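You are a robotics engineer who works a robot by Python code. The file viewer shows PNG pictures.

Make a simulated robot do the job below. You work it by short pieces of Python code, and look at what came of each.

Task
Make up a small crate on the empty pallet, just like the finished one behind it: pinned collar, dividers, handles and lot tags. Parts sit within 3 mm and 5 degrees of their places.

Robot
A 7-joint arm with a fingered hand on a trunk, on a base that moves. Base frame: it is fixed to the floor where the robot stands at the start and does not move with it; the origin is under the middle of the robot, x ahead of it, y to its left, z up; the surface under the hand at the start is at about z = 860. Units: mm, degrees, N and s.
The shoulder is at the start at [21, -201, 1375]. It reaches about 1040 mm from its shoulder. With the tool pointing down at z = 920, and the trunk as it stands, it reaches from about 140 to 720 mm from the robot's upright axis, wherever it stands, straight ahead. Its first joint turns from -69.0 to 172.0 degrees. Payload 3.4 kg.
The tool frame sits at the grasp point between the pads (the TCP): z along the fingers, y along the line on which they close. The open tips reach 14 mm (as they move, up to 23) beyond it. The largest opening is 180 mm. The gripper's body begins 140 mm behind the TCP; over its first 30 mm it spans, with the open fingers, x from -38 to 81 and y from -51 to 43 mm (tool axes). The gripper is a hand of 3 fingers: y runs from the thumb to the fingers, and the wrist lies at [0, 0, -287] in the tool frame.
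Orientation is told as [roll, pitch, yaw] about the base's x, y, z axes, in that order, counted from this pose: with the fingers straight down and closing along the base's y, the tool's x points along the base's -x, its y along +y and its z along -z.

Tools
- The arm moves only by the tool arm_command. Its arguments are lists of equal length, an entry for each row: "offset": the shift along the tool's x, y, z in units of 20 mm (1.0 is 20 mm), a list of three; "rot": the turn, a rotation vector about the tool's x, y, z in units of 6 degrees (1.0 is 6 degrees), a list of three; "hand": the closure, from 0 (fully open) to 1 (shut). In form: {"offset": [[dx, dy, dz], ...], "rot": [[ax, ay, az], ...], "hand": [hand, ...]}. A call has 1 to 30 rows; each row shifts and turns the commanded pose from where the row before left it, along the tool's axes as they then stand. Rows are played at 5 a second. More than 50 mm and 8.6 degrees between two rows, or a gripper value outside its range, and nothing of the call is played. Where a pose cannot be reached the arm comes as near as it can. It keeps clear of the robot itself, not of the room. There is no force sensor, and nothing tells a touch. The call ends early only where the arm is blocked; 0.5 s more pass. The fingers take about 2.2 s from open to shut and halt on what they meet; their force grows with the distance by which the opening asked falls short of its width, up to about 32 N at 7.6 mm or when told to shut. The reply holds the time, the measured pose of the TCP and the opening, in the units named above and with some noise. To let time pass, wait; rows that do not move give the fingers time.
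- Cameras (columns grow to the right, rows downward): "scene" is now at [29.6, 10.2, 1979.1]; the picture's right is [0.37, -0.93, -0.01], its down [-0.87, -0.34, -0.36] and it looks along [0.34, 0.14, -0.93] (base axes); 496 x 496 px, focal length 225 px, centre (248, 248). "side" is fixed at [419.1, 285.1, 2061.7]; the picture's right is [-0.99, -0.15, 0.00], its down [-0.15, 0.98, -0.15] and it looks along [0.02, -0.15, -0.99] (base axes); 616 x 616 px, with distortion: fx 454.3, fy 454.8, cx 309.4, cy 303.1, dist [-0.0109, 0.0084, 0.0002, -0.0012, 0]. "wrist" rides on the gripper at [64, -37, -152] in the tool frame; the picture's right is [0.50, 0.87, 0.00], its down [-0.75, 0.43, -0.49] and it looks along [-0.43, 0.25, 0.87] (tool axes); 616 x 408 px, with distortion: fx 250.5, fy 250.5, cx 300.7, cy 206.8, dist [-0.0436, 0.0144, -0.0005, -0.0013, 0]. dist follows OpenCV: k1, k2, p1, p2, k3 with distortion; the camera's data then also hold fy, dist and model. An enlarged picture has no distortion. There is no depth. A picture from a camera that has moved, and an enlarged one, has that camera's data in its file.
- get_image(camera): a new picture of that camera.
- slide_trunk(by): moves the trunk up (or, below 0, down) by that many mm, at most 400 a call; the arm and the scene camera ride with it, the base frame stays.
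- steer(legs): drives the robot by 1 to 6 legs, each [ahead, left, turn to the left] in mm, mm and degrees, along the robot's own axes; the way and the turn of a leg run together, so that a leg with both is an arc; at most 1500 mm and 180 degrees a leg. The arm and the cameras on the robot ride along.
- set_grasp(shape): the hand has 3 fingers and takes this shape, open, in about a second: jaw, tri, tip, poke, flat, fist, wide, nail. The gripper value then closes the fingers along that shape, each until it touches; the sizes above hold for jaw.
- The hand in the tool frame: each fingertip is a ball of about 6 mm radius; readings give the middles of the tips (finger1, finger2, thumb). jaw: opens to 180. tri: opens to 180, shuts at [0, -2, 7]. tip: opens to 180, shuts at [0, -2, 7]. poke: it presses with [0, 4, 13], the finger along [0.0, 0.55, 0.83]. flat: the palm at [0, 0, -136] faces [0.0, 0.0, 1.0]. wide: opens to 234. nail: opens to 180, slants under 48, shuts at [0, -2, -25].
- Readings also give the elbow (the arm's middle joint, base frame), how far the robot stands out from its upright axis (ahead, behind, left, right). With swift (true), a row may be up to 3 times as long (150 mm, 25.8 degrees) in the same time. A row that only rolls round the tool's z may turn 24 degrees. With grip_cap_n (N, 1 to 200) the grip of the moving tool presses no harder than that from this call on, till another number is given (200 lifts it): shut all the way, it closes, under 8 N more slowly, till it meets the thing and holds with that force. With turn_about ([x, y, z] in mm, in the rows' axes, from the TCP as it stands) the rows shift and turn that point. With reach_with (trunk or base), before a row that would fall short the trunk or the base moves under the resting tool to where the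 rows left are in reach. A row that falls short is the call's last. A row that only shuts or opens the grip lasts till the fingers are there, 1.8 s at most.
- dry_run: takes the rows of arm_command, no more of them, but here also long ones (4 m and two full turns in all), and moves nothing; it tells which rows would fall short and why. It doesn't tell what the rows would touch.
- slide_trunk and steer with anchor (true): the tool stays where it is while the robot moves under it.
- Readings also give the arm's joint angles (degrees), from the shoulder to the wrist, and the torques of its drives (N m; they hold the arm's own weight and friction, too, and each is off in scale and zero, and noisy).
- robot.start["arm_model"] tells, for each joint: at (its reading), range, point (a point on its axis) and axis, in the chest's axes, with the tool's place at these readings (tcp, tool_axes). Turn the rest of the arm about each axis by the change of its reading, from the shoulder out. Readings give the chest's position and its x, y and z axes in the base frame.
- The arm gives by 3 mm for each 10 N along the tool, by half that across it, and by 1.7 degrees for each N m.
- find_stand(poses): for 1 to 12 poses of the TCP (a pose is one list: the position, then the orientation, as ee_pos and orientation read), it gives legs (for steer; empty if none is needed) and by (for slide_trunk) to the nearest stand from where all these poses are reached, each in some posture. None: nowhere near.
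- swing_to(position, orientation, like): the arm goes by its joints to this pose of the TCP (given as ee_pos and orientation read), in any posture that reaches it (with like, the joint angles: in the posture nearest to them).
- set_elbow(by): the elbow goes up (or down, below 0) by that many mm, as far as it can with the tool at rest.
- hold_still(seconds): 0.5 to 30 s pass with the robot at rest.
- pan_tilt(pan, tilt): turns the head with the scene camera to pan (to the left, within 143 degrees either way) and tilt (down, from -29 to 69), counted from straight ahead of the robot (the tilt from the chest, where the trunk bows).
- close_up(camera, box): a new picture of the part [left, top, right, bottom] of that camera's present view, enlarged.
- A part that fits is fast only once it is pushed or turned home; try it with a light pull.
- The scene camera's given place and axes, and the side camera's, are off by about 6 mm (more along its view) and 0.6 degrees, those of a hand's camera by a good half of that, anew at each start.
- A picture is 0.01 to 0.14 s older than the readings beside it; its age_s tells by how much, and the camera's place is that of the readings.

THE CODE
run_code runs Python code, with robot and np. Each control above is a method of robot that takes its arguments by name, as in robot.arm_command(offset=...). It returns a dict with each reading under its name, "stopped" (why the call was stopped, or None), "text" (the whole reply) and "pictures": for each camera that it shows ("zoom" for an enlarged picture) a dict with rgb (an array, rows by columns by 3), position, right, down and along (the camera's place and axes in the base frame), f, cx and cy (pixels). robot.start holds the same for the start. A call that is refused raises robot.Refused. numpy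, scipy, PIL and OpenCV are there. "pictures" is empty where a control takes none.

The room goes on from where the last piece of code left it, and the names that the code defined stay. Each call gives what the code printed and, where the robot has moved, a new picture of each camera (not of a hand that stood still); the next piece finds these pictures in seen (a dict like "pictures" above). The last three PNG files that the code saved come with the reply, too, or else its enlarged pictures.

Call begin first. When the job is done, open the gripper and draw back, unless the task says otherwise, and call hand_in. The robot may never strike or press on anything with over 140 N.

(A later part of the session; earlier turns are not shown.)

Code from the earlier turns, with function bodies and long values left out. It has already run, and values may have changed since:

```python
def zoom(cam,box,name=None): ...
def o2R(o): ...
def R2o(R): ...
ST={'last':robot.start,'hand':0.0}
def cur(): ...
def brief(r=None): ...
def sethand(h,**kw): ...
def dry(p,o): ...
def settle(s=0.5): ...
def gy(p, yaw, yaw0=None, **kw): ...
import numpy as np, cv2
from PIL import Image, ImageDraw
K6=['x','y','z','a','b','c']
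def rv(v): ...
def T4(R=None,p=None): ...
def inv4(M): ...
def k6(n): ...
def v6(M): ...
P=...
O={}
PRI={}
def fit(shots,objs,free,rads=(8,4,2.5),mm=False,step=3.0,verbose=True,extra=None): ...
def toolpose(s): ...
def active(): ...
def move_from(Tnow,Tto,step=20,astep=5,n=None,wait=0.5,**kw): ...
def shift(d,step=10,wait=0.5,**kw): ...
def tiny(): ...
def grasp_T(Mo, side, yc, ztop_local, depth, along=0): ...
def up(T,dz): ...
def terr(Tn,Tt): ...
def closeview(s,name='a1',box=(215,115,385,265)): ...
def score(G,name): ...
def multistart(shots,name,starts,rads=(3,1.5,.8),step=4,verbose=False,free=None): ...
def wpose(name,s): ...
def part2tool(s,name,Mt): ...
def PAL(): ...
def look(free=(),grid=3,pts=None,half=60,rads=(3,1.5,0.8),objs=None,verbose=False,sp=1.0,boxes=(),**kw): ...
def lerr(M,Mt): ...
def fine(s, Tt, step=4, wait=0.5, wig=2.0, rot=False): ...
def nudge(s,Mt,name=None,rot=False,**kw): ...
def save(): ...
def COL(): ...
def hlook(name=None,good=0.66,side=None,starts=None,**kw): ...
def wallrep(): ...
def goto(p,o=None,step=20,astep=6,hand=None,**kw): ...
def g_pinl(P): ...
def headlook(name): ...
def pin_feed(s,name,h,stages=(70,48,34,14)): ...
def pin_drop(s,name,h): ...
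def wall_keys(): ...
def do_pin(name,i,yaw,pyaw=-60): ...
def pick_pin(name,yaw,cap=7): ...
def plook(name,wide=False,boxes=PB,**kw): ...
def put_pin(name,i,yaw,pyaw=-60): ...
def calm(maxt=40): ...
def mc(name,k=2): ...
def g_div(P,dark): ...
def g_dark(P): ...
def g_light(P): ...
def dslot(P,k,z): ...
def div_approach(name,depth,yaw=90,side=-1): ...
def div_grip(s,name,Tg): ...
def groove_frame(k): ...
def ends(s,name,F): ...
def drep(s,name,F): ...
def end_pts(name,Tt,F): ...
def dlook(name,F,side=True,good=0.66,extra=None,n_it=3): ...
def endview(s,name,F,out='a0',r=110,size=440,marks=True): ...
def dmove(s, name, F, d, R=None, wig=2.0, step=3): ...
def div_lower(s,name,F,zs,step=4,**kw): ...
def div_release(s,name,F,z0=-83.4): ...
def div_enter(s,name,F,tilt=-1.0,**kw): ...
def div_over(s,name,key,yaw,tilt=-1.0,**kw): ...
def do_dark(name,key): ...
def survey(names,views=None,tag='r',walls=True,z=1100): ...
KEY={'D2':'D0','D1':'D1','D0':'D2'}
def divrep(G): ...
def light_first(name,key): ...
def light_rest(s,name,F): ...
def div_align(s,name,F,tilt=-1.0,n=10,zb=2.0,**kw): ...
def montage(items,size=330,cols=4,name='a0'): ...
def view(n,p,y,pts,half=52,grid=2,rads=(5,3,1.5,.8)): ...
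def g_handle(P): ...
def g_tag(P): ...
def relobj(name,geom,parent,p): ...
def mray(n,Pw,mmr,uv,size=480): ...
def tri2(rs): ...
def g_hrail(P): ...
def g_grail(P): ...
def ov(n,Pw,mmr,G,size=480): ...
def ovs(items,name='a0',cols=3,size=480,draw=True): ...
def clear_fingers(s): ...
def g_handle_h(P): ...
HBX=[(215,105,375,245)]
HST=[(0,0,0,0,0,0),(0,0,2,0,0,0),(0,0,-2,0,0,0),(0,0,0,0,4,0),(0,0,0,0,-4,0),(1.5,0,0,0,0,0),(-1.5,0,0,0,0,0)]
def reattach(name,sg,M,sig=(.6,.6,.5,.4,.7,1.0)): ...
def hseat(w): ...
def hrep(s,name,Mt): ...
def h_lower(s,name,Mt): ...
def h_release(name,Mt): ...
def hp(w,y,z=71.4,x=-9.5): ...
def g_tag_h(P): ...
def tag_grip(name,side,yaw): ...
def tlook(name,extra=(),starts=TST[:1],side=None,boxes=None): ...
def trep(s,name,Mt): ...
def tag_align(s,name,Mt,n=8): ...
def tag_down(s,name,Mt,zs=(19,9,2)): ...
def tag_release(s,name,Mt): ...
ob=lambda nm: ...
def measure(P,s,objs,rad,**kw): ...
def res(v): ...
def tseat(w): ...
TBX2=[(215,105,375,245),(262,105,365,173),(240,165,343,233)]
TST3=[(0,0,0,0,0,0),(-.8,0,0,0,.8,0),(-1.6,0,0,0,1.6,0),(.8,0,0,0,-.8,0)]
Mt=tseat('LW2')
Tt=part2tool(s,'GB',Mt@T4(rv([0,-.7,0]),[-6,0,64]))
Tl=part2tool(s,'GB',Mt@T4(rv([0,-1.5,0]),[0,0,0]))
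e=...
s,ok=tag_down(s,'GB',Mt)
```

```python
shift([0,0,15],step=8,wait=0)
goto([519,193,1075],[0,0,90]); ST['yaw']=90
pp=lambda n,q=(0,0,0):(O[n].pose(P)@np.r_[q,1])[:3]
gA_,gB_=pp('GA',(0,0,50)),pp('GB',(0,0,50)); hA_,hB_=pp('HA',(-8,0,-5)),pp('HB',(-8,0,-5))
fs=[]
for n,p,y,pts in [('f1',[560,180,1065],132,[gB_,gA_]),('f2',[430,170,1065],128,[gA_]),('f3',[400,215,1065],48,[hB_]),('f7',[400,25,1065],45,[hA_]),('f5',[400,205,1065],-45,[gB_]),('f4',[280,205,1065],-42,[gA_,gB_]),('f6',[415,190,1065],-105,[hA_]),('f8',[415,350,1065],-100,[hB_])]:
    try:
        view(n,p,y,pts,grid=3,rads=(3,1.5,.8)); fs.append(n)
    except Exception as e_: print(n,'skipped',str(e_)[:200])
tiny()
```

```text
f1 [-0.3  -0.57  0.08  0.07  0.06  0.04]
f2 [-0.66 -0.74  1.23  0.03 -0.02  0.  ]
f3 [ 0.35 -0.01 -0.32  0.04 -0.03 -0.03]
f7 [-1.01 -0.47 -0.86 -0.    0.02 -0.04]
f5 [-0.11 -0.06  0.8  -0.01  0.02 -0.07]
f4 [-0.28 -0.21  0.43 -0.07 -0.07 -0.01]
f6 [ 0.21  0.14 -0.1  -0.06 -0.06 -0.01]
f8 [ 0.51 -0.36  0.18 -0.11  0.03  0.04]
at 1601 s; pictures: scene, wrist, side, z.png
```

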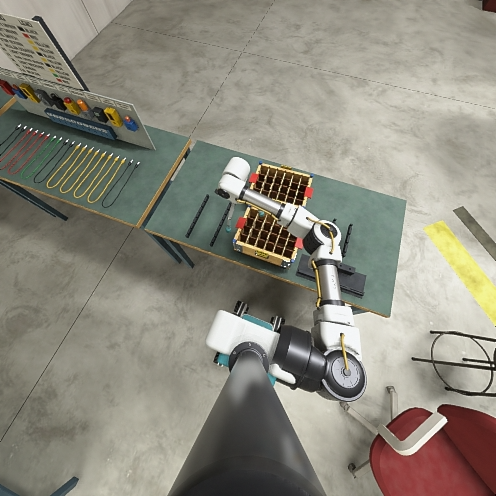

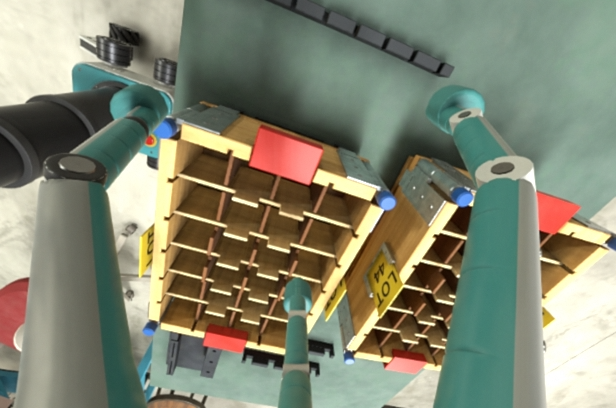

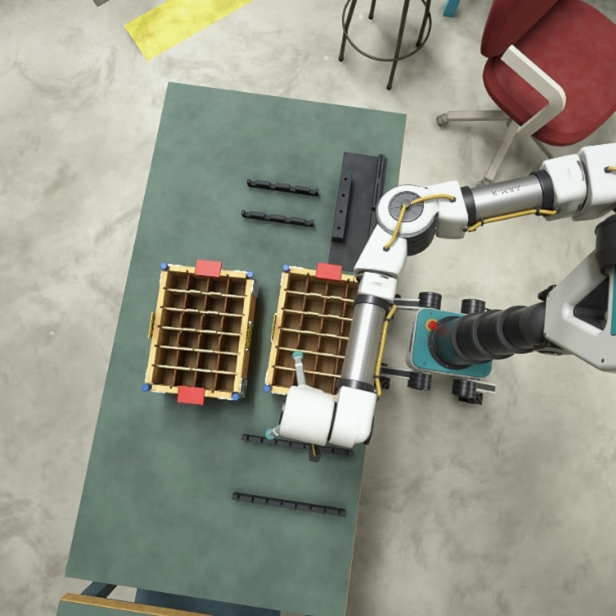

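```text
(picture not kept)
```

```python
for n in ['GA','GB','HA','HB']:
    for k in K6: PRI.pop(n+'.'+k,None)
    multistart(fs,n,[(0,0,0,0,0,0),(0,0,2,0,0,0),(0,0,-1,0,-1.5,0)],rads=(1.5,.8,.5),step=2)
pins=['pin0','pin1','pin2','pin3']
fr=sum([k6('S'+n) for n in fs],[])+sum([k6(d) for d in list(KEY)+['GA','GB','HA','HB']],[])+wall_keys()+[p+'.'+k for p in pins for k in 'xyz']
G,sd=fit(fs,active(),fr,rads=(1,.6),mm=True)
divrep(G); wallrep()
for n,w in [('HA','SW1'),('HB','SW2'),('chR','cR'),('chL','cL')]: print(n,lerr(O[n].pose(P),hseat(w)),round(score(G,n),2))
for n,w in [('GA','LW1'),('GB','LW2'),('cgN','cN'),('cgF','cF')]: print(n,lerr(O[n].pose(P),tseat(w)),round(score(G,n),2))
for p in pins: print(p,(inv4(COL())@O[p].pose(P))[:3,3],round(score(G,p),2))
for p in pins: print('c'+p,(inv4(O['cpal'].pose(P))@O['c'+p].pose(P))[:3,3])
print('pallet',v6(PAL()),'finished',v6(O['cpal'].pose(P)))
ovs([('f1',gB_,55),('f4',gA_,55),('f5',gB_,55),('f7',hA_,45),('f8',hB_,45),('f6',hA_,45)],'a0',draw=False)
```

```text
{'f1': (3669, 0.22), 'f2': (3872, 0.27), 'f3': (3398, 0.26), 'f7': (4175, 0.31), 'f5': (4167, 0.24), 'f4': (4235, 0.27), 'f6': (3935, 0.24), 'f8': (4359, 0.29)}
D2 -> D0 lat 0.11 0.08 len -0.05 above seat 2.54 2.39 [-0.03  0.04  0.01] sc 0.78
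D1 -> D1 lat 0.33 0.32 len -0.11 above seat 2.65 2.42 [-0.05 -0.04  0.  ] sc 0.75
D0 -> D2 lat 0.27 0.39 len -0.24 above seat 2.57 2.53 [-0.01 -0.02 -0.02] sc 0.78
T4 -> T4 lat 0.08 -0.04 len 0.15 above seat 2.39 2.70 [0.09 0.1  0.03] sc 0.86
T3 -> T3 lat 0.21 -0.22 len 0.23 above seat 2.35 2.82 [0.14 0.05 0.13] sc 0.88
T2 -> T2 lat -0.02 -0.17 len 0.17 above seat 2.54 2.74 [0.06 0.05 0.04] sc 0.89
T1 -> T1 lat -0.27 -0.19 len 0.17 above seat 2.60 2.70 [ 0.03  0.01 -0.02] sc 0.87
T0 -> T0 lat -0.15 0.05 len 0.26 above seat 2.53 2.69 [ 0.05 -0.02 -0.06] sc 0.86
N [ 0.12  0.08 -0.09 -0.02  0.01 -0.01]
F [0.12 0.06 0.1  0.01 0.23 0.01]
R [ 0.01 -0.27  0.05 -0.07  0.12  0.03]
L [-0.3  -0.2   0.01  0.04  0.12 -0.01]
  knuckles [-103.88 -143.91] [ 0.1  -0.04]
  knuckles [ 103.72 -144.05] [0.49 0.21]
  knuckles [103.69 143.95] [0.07 0.23]
  knuckles [-103.86  144.09] [-0.38  0.14]
HA [-0.79 -0.14  0.38  0.09 -2.66  0.12] 0.76
HB [ 0.73 -0.06 -0.01 -0.06 -0.    0.09] 0.75
chR [ 0.22  0.44 -0.03 -0.05  0.17  0.25] 0.73
chL [ 0.13 -0.48  0.03  0.04 -0.23 -0.27] 0.78
GA [ 0.89  0.21 -0.12  0.03 -2.53 -0.01] 0.84
GB [ 0.2  -0.49 -0.03  0.08 -0.3   0.02] 0.88
cgN [ 0.38 -0.04  0.2  -0.07 -0.17 -0.05] 0.74
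cgF [-0.18  0.01  0.2  -0.02  0.08  0.02] 0.9
pin0 [-104.24 -144.39   90.73] 0.87
pin1 [-104.05  143.58   90.68] 0.86
pin2 [104.07 143.83  90.89] 0.92
pin3 [ 103.94 -143.62   90.89] 0.89
cpin0 [-104.   -144.     90.72]
cpin1 [ 104.   -144.     90.72]
cpin2 [104.   144.    90.72]
cpin3 [-104.    144.     90.72]
pallet [408.55 193.53 906.06   0.     0.     0.46] finished [691.07 229.33 906.48   0.     0.     3.17]
at 1601 s; pictures: a0.png
```

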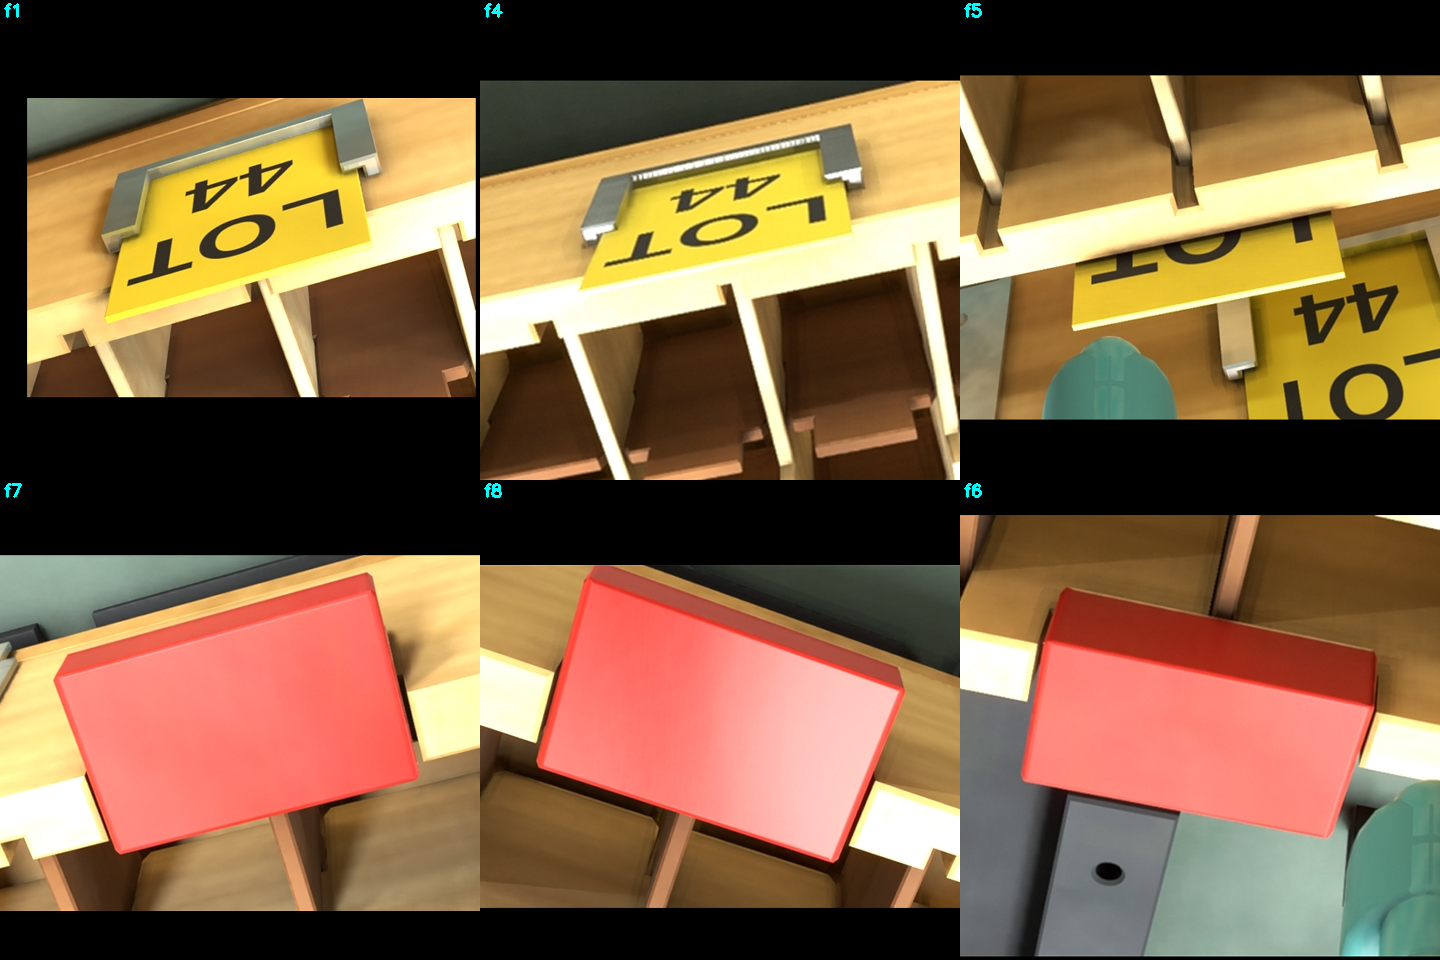

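```python
save()
Mt=tseat('LW1'); ex=Mt[:3,0]
def Tnudge(gap):
    # thumb ball (r 6, at tool y=-24) 'gap' mm outside the upright tag's outer face
    return grasp_T(Mt,+1,-18+0.8+gap,70,2.0,0)
ST['hand']=0.8
Tg=Tnudge(6.5)
gy([Tg[0,3],Tg[1,3],1065],-89.5,step=15); goto(up(Tg,22)[:3,3],Tg[:3,:3],step=8); settle(.6)
s=look(grid=2); print(terr(toolpose(s),up(Tg,22)))
fine(s,Tg,step=4,wig=0)
O['GA'].geom=g_tag_h
for k,q in zip(K6,(.4,.4,.1,.1,3,.3)): PRI['GA.'+k]=(P['GA.'+k],q)
NB=[(215,105,375,245),(250,100,353,168),(225,160,328,228)]
NST=[(0,0,0,0,0,0),(0,0,0,0,.7,0),(0,0,0,0,1.4,0),(0,0,0,0,2.1,0),(0,0,0,0,-.7,0)]
s=tlook('GA',starts=NST,boxes=NB); print(terr(toolpose(s),Tg)); e=trep(s,'GA',Mt); brief()
for gap in (3.5,2.2,1.0,0.0,-0.8,-1.6,-2.4):
    if e[4]>-.9 or s['sc']<.5: break
    fine(s,Tnudge(gap),step=1.5,wig=0); s=tlook('GA',starts=NST,boxes=NB); print(gap,terr(toolpose(s),Tnudge(0))[:3]); e=trep(s,'GA',Mt)
shift(-ex*5,step=1.5); s=tlook('GA',starts=NST+[(0,0,0,0,-2,0)],boxes=NB); e=trep(s,'GA',Mt)
closeview(s,box=(215,90,375,240))
```

```text
[ 0.33 -1.41  0.21  0.17  0.23 -0.39]
[ 0.46  1.13 -0.47  0.19  0.22 -0.38]
  bottom x 0.84 0.87  y 0.29  z -0.1 | top x -2.11 y 0.26 ang [ 0.02 -2.43 -0.03] sc 0.78 inh [ 0.88  0.2  -0.34  0.02 -2.53 -0.03] tq [20.59, -0.12, 8.84]
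t 1608.5 pos [306.7, 191.7, 1013.1] ori [0.2, -0.2, -89.2] w 35.1 stop None 
   q [75.0, 15.1, -88.6, 120.1, 75.8, -95.4, 102.9] elb [296.5, -172.7, 1279.0] tips [[21.3, 12.3, 7.4], [-21.1, 11.7, 7.2], [0.7, -24.2, 6.5]]
3.5 [2.77 0.78 0.3 ]
  bottom x 0.94 0.99  y 0.20  z -0.1 | top x -2.11 y 0.17 ang [ 0.03 -2.52 -0.05] sc 0.80 inh [ 1.    0.12 -0.33  0.03 -2.62 -0.04] tq [20.31, -0.47, 8.9]
2.2 [2.01 0.9  0.14]
  bottom x 0.92 0.96  y 0.23  z -0.1 | top x -2.06 y 0.20 ang [ 0.03 -2.46 -0.04] sc 0.83 inh [ 0.97  0.15 -0.33  0.03 -2.56 -0.04] tq [20.48, -0.22, 8.88]
1.0 [ 0.66 -0.25 -0.02]
  bottom x 0.99 1.03  y 0.17  z -0.1 | top x 0.88 y 0.12 ang [ 0.04 -0.11 -0.03] sc 0.80 inh [ 1.04  0.09 -0.33  0.04 -0.21 -0.03] tq [20.29, -0.48, 8.93]
  bottom x 0.88 0.88  y 0.21  z -0.1 | top x 0.87 y 0.17 ang [ 0.04 -0.   -0.  ] sc 0.68 inh [ 0.91  0.13 -0.33  0.04 -0.11  0.  ] tq [20.17, -0.21, 8.9]
at 1614 s; pictures: scene, wrist, side, a1.png
```

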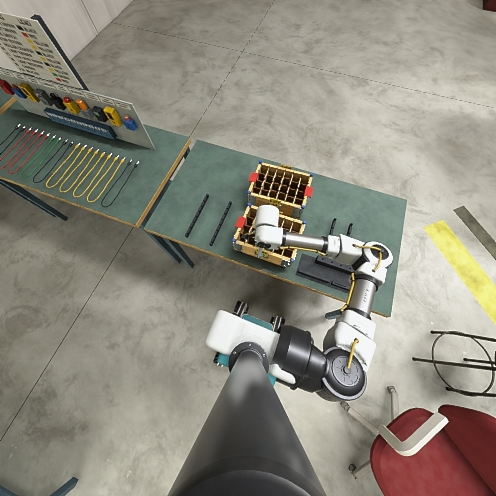

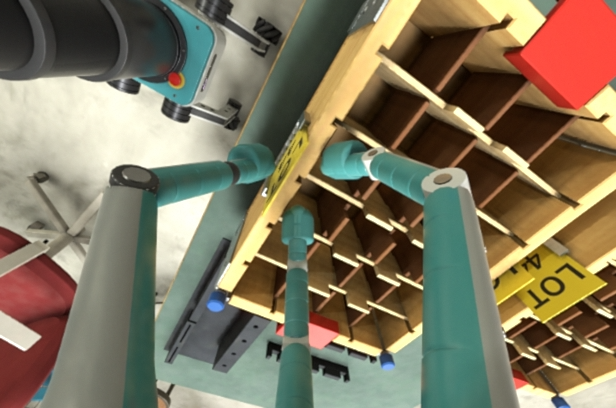

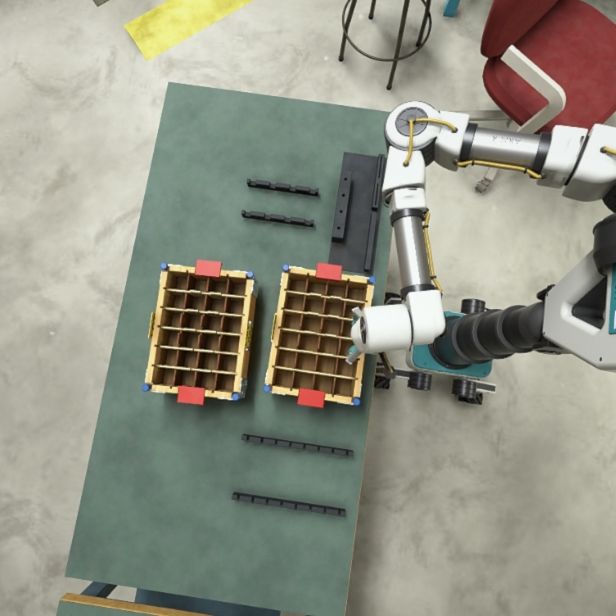

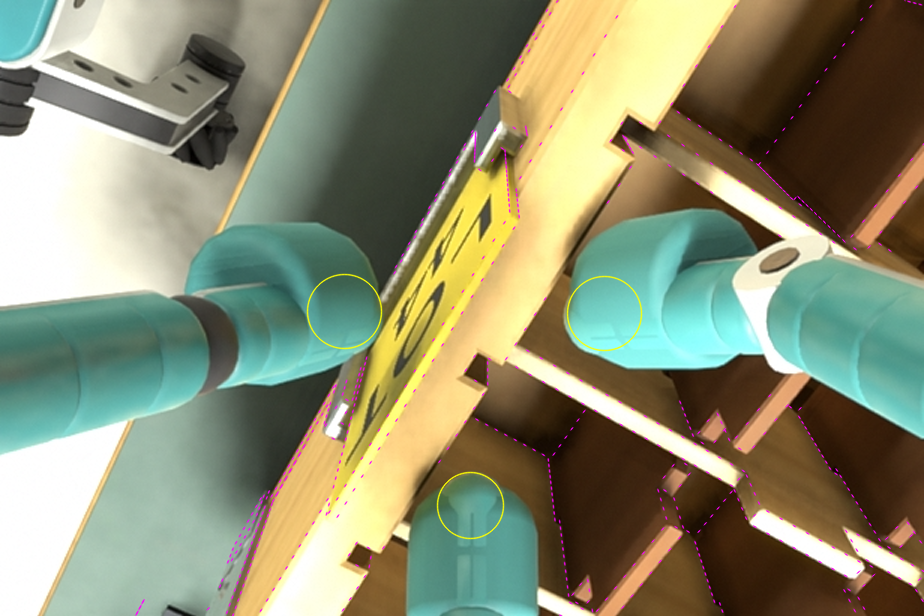

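```python
O['GA'].geom=g_tag
shift([0,0,50],step=6,wait=0)
def press_handle(name,w,cx,drag):
    Mt=hseat(w); c=(Mt@[cx,0,0,1])[:3]; ex=Mt[:3,0]
    ST['hand']=1.0
    gy([c[0],c[1],1062],0.5,step=15); settle(1.0)
    Tg=T4(o2R([0,0,0.5]),c+[0,0,13.0])
    goto(up(Tg,12)[:3,3],Tg[:3,:3],step=8); settle(.6); s=look(grid=2); print(terr(toolpose(s),up(Tg,12))); brief()
    fine(s,up(Tg,2.5),step=3,wig=0); s=look(grid=2); print(terr(toolpose(s),Tg),ST['last']['joint torques'][:3]); tq0=np.array(ST['last']['joint torques'][:3])
    for i in range(5):
        shift([0,0,-2],step=1); s=look(grid=2); tq=np.array(ST['last']['joint torques'][:3]); print(terr(toolpose(s),Tg)[:3],tq,ST['last']['fingertips'])
        if tq0[0]-tq[0]>5.0 or terr(toolpose(s),Tg)[2]<-3.5: break
    if drag: shift(ex*drag,step=1); s=look(grid=2); print('drag',terr(toolpose(s),Tg)[:3],ST['last']['joint torques'][:3])
    shift([0,0,10],step=2,wait=0); shift([0,0,15],step=5,wait=0); sethand(0.3); settle(.6)
    for k in K6: PRI.pop(name+'.'+k,None)
    PRI[name+'.a']=(0,.3); PRI[name+'.z']=(0,.3)
    s=hlook(name,grid=2,boxes=HBX,starts=HST,good=.9); hrep(s,name,Mt); return s
s=press_handle('HA','SW1',2.0,2.2)
closeview(s,box=(200,90,400,260))
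```

```text
[-0.58 -0.27 -0.77 -0.22 -0.09  0.15]
t 1624.0 pos [410.2, 53.2, 1020.3] ori [0.2, 0.1, 0.4] w 0.0 stop None 
   q [79.1, 32.3, -87.6, 115.0, 80.0, -90.7, -8.4] elb [261.3, -277.8, 1311.6] tips [[1.9, -11.4, 4.0], [14.7, 1.2, 0.5], [0.4, 4.6, 4.8]]
[ 0.33 -0.15 -3.49 -0.23 -0.08  0.16] [21.7, 1.2, 9.21]
[-0.57 -0.29 -0.34] [21.64  1.48  9.19] [[1.9, -11.4, 4.0], [14.7, 1.2, 0.5], [0.4, 4.6, 4.8]]
[ 0.06 -0.81  1.63] [21.3   1.03  8.94] [[1.9, -11.4, 4.0], [14.7, 1.2, 0.5], [0.4, 4.6, 4.8]]
[-0.61 -0.71  1.87] [19.17  1.73  7.49] [[1.9, -11.4, 4.0], [14.7, 1.2, 0.5], [0.4, 4.6, 4.8]]
[-1.21 -0.68  1.94] [18.92  1.17  6.82] [[1.9, -11.4, 4.0], [15.2, 2.8, 1.5], [0.4, 4.6, 4.8]]
[-1.21 -0.82  2.19] [16.29  0.91  4.72] [[1.9, -11.4, 4.0], [15.2, 2.8, 1.5], [0.4, 4.6, 4.8]]
drag [-1.24 -1.49  1.88] [16.1, 0.32, 4.63]
  off [ 0.07 -0.78 -0.14 -0.08 -0.36  0.05] sc 0.87 inh [-0.01 -0.75 -0.14 -0.08 -0.34  0.07] tq [21.78, 1.49, 9.27]
at 1651 s; pictures: scene, wrist, side, a1.png
```

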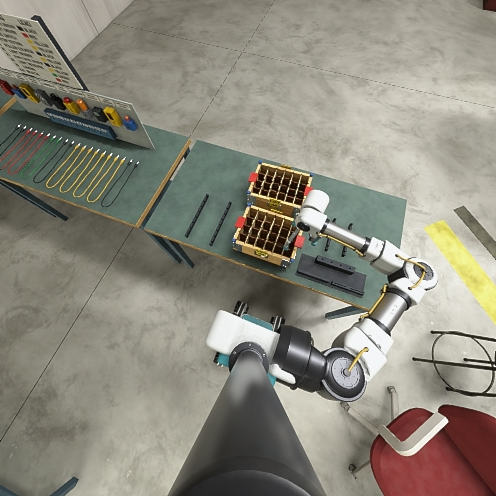

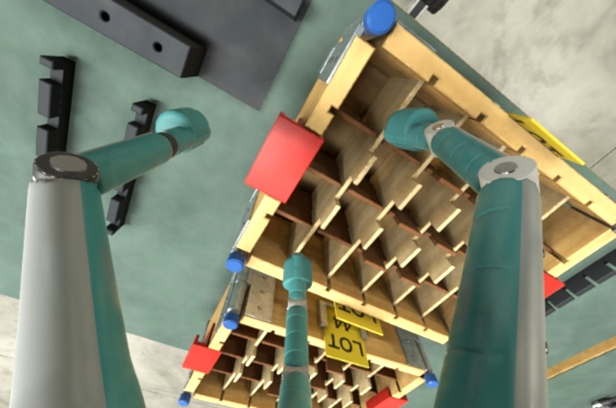

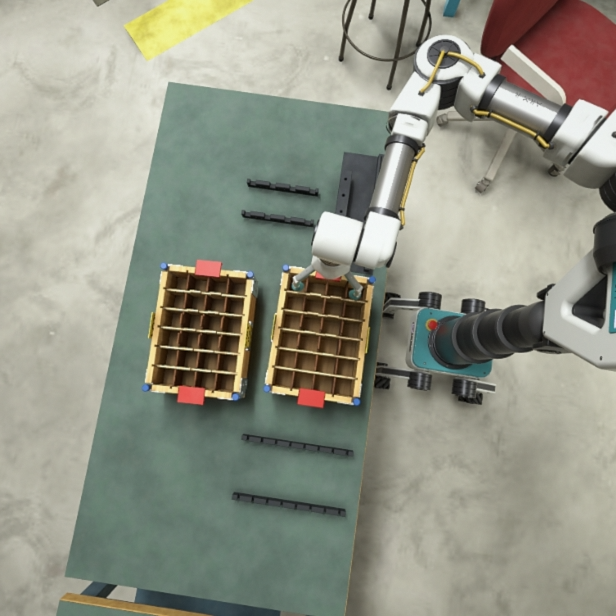

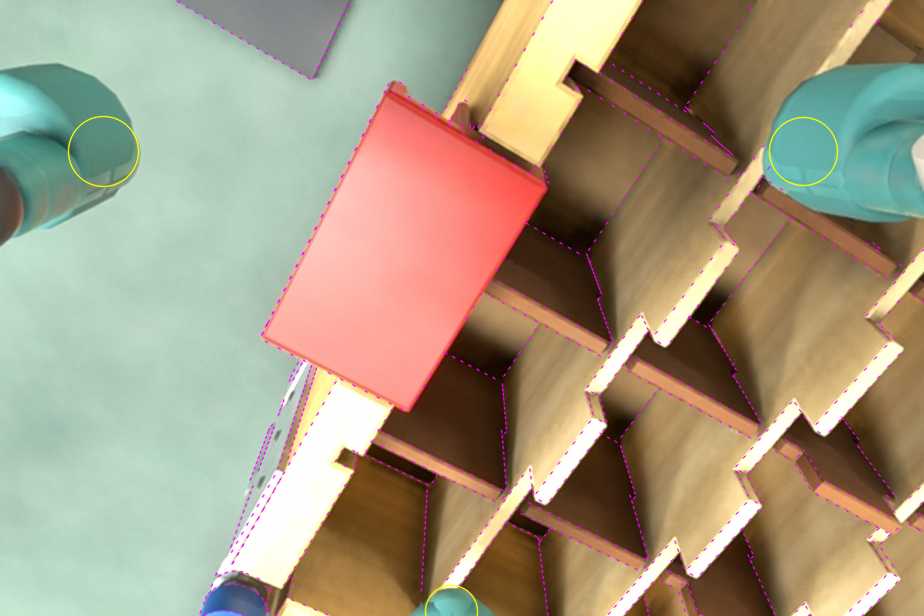

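```python
shift([0,0,1062-cur()[0][2]],step=8,wait=0)
def press_handle2(name,w,cx,h=0.96):
    Mt=hseat(w); c=(Mt@[cx,0,0,1])[:3]
    ST['hand']=h
    gy([c[0],c[1],1062],0.5,step=15); settle(1.0)
    Tg=T4(o2R([0,0,0.5]),c+[0,0,13.0])
    goto(up(Tg,12)[:3,3],Tg[:3,:3],step=8); settle(.6); s=look(grid=2); print(terr(toolpose(s),up(Tg,12))); brief()
    fine(s,up(Tg,2.0),step=3,wig=0); s=look(grid=2); print(terr(toolpose(s),Tg),ST['last']['joint torques'][:3]); tq0=np.array(ST['last']['joint torques'][:3])
    for i in range(5):
        shift([0,0,-2],step=1); tq=np.array(ST['last']['joint torques'][:3]); print(ST['last']['ee_pos'],tq,ST['last']['fingertips'])
        if tq0[0]-tq[0]>4.5: break
    shift([0,0,10],step=2,wait=0); shift([0,0,15],step=5,wait=0); sethand(0.3); settle(.6)
    for k in K6: PRI.pop(name+'.'+k,None)
    PRI[name+'.a']=(0,.3); PRI[name+'.z']=(0,.3)
    s=hlook(name,grid=2,boxes=HBX,starts=HST,good=.9); hrep(s,name,Mt); return s
s=press_handle2('HB','SW2',-1.5)
closeview(s,box=(200,90,400,260))
```

```text
[ 0.3   1.19 -1.29  0.2   0.12  0.13]
t 1660.3 pos [406.3, 336.9, 1022.0] ori [-0.1, 0.0, 0.4] w 6.3 stop None 
   q [81.7, -8.4, -89.9, 81.1, 81.3, -90.3, -1.3] elb [299.6, -14.1, 1318.1] tips [[8.9, 5.1, 7.4], [-8.8, 5.3, 5.9], [0.4, -10.7, 8.4]]
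[ 0.14 -1.37 -2.22  0.19  0.12  0.13] [22.94, -1.37, 8.76]
[406.9, 339.2, 1011.3] [22.38 -1.71  8.5 ] [[8.4, 5.1, 7.2], [-8.8, 5.3, 5.9], [0.4, -10.7, 8.4]]
[406.6, 338.8, 1011.1] [19.76 -0.89  6.68] [[8.4, 5.1, 7.2], [-8.8, 5.3, 5.9], [0.0, -9.5, 7.7]]
[406.6, 338.8, 1011.1] [18.34  0.15  5.57] [[9.6, 5.1, 7.3], [-8.8, 5.3, 5.9], [0.0, -9.5, 7.7]]
  off [ 0.44  0.   -0.18 -0.04 -1.44  0.02] sc 0.84 inh [ 0.43 -0.05 -0.18 -0.04 -1.46  0.04] tq [22.73, -1.08, 8.89]
at 1670 s; pictures: scene, wrist, side, a1.png
```

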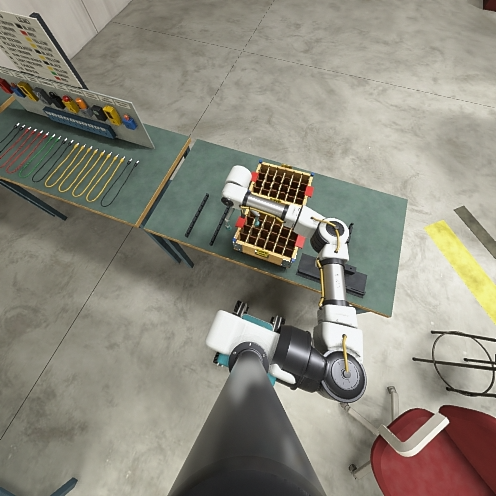

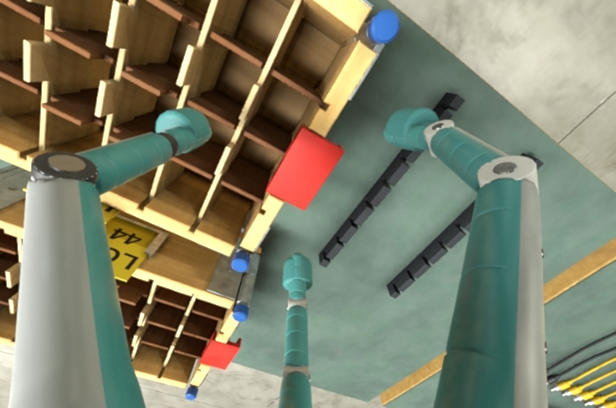

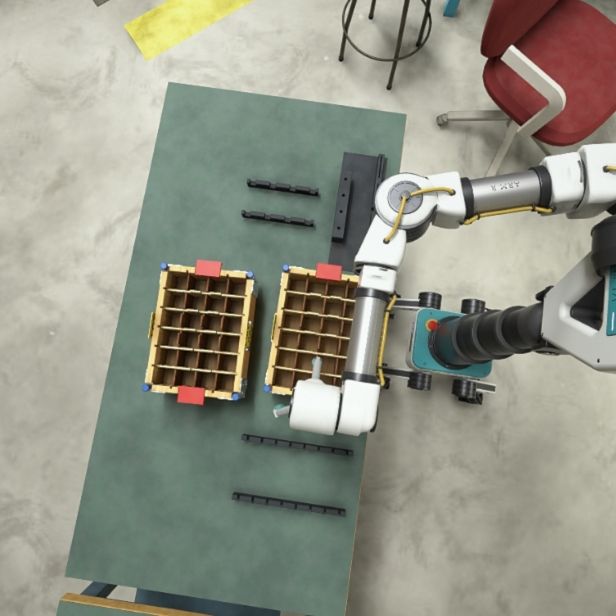

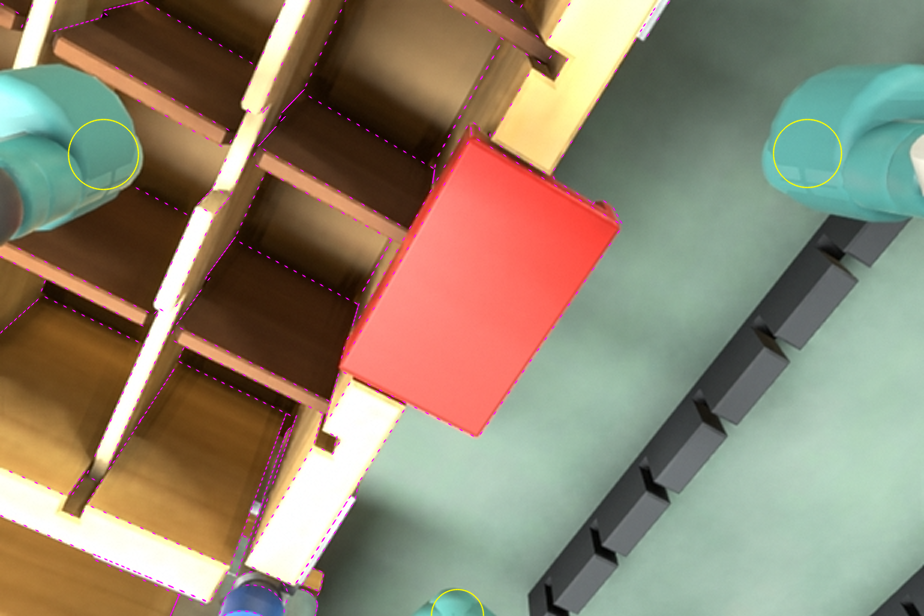

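```python
shift([0,0,1075-cur()[0][2]],step=8,wait=0); ST['hand']=0.0
es=[]
for n,p,y,pts in [('e1',[400,215,1075],48,[hB_]),('e2',[440,170,1075],128,[gA_]),('e3',[380,205,1075],-45,[gB_]),('e4',[415,200,1075],-105,[hA_])]:
    view(n,p,y,pts,grid=3,rads=(3,1.5,.8)); es.append(n)
for n in ['GA','GB','HA','HB']:
    for k in K6: PRI.pop(n+'.'+k,None)
    multistart(es,n,[(0,0,0,0,0,0),(0,0,0,0,1.5,0),(0,0,0,0,-1.5,0)],rads=(1.5,.8,.5),step=2)
fr=sum([k6('S'+n) for n in es],[])+sum([k6(d) for d in list(KEY)+['GA','GB','HA','HB']],[])+wall_keys()+[p+'.'+k for p in pins for k in 'xyz']
G,sd=fit(es,active(),fr,rads=(1,.6),mm=True)
divrep(G); wallrep()
for n,w in [('HA','SW1'),('HB','SW2')]: print(n,lerr(O[n].pose(P),hseat(w)),round(score(G,n),2))
for n,w in [('GA','LW1'),('GB','LW2')]: print(n,lerr(O[n].pose(P),tseat(w)),round(score(G,n),2))
for p in pins: print(p,(inv4(COL())@O[p].pose(P))[:3,3],round(score(G,p),2))
gy([415,150,1200],-30); gy([400,-220,1200],0); settle(3); brief()
z=zoom('side',(130,205,390,465)); Image.fromarray(cv2.resize(z['rgb'],None,fx=1.6,fy=1.6,interpolation=cv2.INTER_CUBIC)).save('a0.png')
z=zoom('scene',(215,155,335,275)); Image.fromarray(cv2.resize(z['rgb'],None,fx=1.8,fy=1.8,interpolation=cv2.INTER_CUBIC)).save('a1.png')
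save()
```

```text
e1 [-0.77  0.26  0.56 -0.14 -0.07 -0.06]
e2 [-0.26 -0.18  0.72  0.06  0.02  0.  ]
e3 [-0.    1.03  0.67 -0.13  0.13  0.08]
e4 [ 0.85  0.08  1.33 -0.02  0.03  0.07]
{'e1': (3601, 0.26), 'e2': (3797, 0.27), 'e3': (4031, 0.25), 'e4': (4158, 0.24)}
D2 -> D0 lat 0.12 0.08 len 0.04 above seat 2.39 2.41 [0.01 0.04 0.01] sc 0.79
D1 -> D1 lat 0.30 0.20 len 0.03 above seat 2.47 2.19 [-0.06  0.03  0.02] sc 0.74
D0 -> D2 lat 0.24 0.35 len 0.15 above seat 2.45 2.40 [-0.01  0.05 -0.02] sc 0.73
T4 -> T4 lat 0.18 -0.02 len 0.13 above seat 2.54 2.62 [0.02 0.07 0.06] sc 0.87
T3 -> T3 lat 0.24 -0.18 len 0.27 above seat 2.39 2.93 [0.16 0.05 0.12] sc 0.89
T2 -> T2 lat -0.03 -0.17 len 0.06 above seat 2.75 2.70 [-0.01  0.06  0.04] sc 0.89
T1 -> T1 lat -0.29 -0.14 len 0.11 above seat 2.85 2.67 [-0.05 -0.02 -0.04] sc 0.89
T0 -> T0 lat -0.12 0.07 len 0.22 above seat 2.54 2.57 [ 0.01 -0.02 -0.06] sc 0.88
N [ 0.07  0.1  -0.09 -0.02  0.08 -0.01]
F [0.07 0.07 0.1  0.01 0.23 0.01]
R [-0.   -0.28  0.05 -0.07  0.14  0.03]
L [-0.3  -0.14  0.01  0.04  0.13 -0.02]
  knuckles [-103.89 -143.89] [ 0.12 -0.06]
  knuckles [ 103.77 -144.06] [0.45 0.22]
  knuckles [103.73 143.94] [0.09 0.24]
  knuckles [-103.85  144.11] [-0.33  0.12]
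HA [-0.48 -0.67 -0.02 -0.4  -1.61  0.48] 0.83
HB [ 0.27  0.03 -0.48 -0.34  0.36  0.25] 0.8
GA [ 1.12  0.31 -0.14  0.21 -0.26 -0.23] 0.91
GB [ 0.52 -0.54 -0.04  0.07 -0.45 -0.07] 0.91
pin0 [-104.09 -144.24   90.83] 0.82
pin1 [-104.07  143.68   90.58] 0.9
pin2 [104.14 143.76  90.94] 0.92
pin3 [ 104.06 -143.66   90.85] 0.91
t 1700.4 pos [392.2, -219.2, 1198.7] ori [-0.1, -0.3, -0.3] w 179.8 stop None 
   q [88.9, 64.8, -71.1, 119.7, 98.0, -105.6, -34.3] elb [113.4, -436.6, 1388.3] tips [[83.4, 48.9, 8.6], [-83.7, 47.2, 6.5], [-0.2, -96.7, 7.5]]
at 1700 s; pictures: scene, wrist, side, a0.png, a1.png
```

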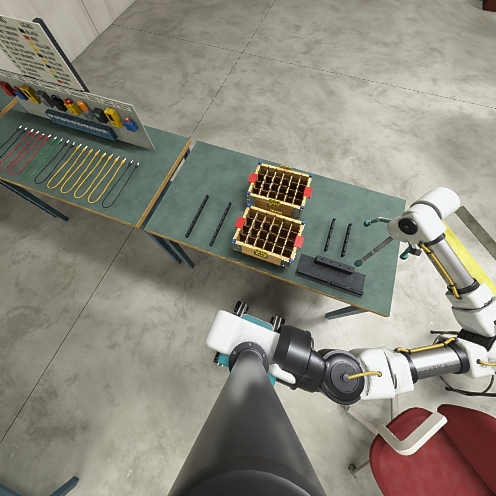

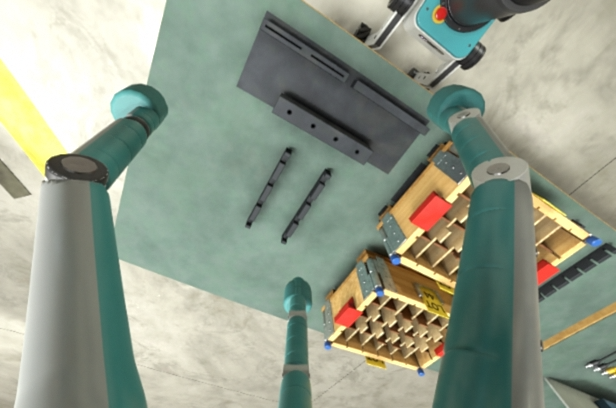

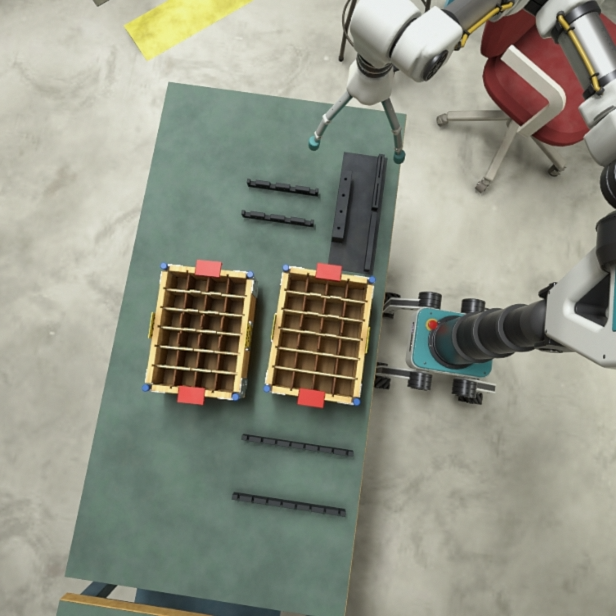

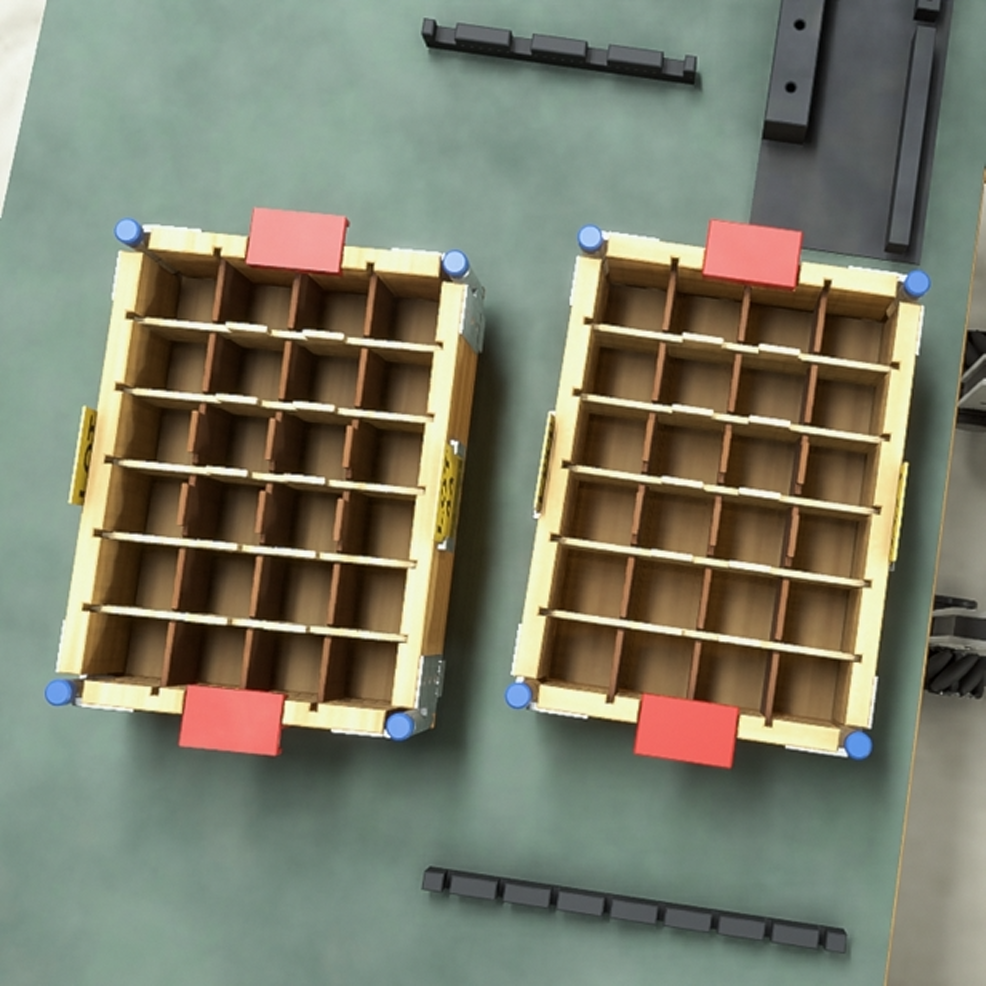

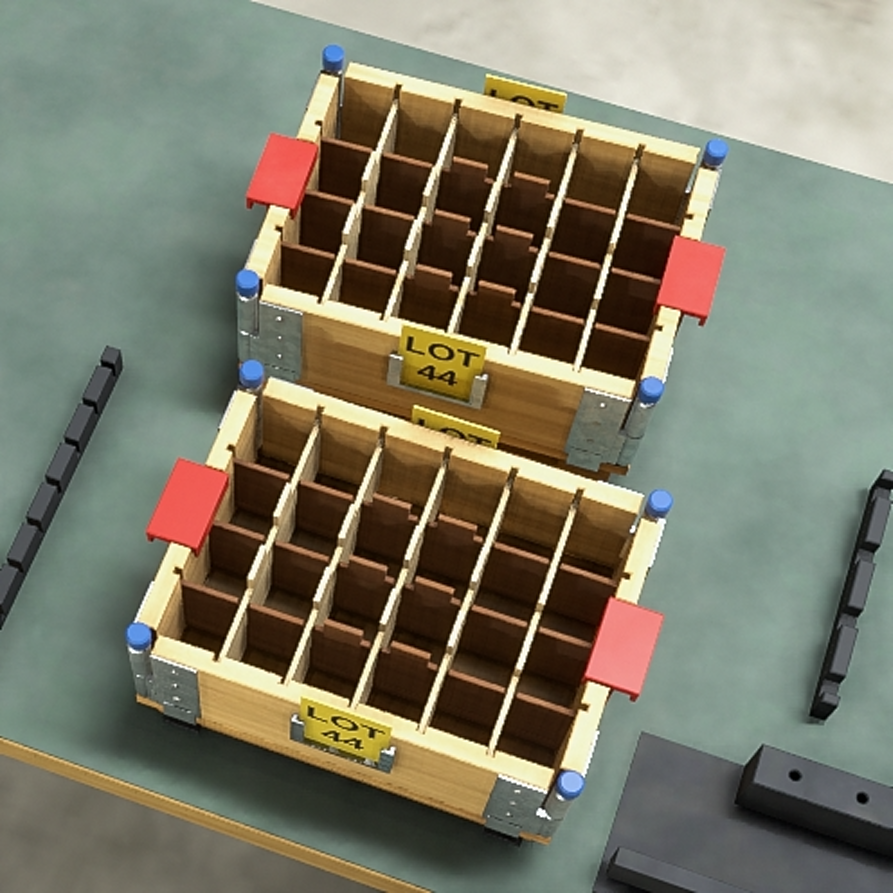

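Request:
hand_in()

```text
Handed in.
```

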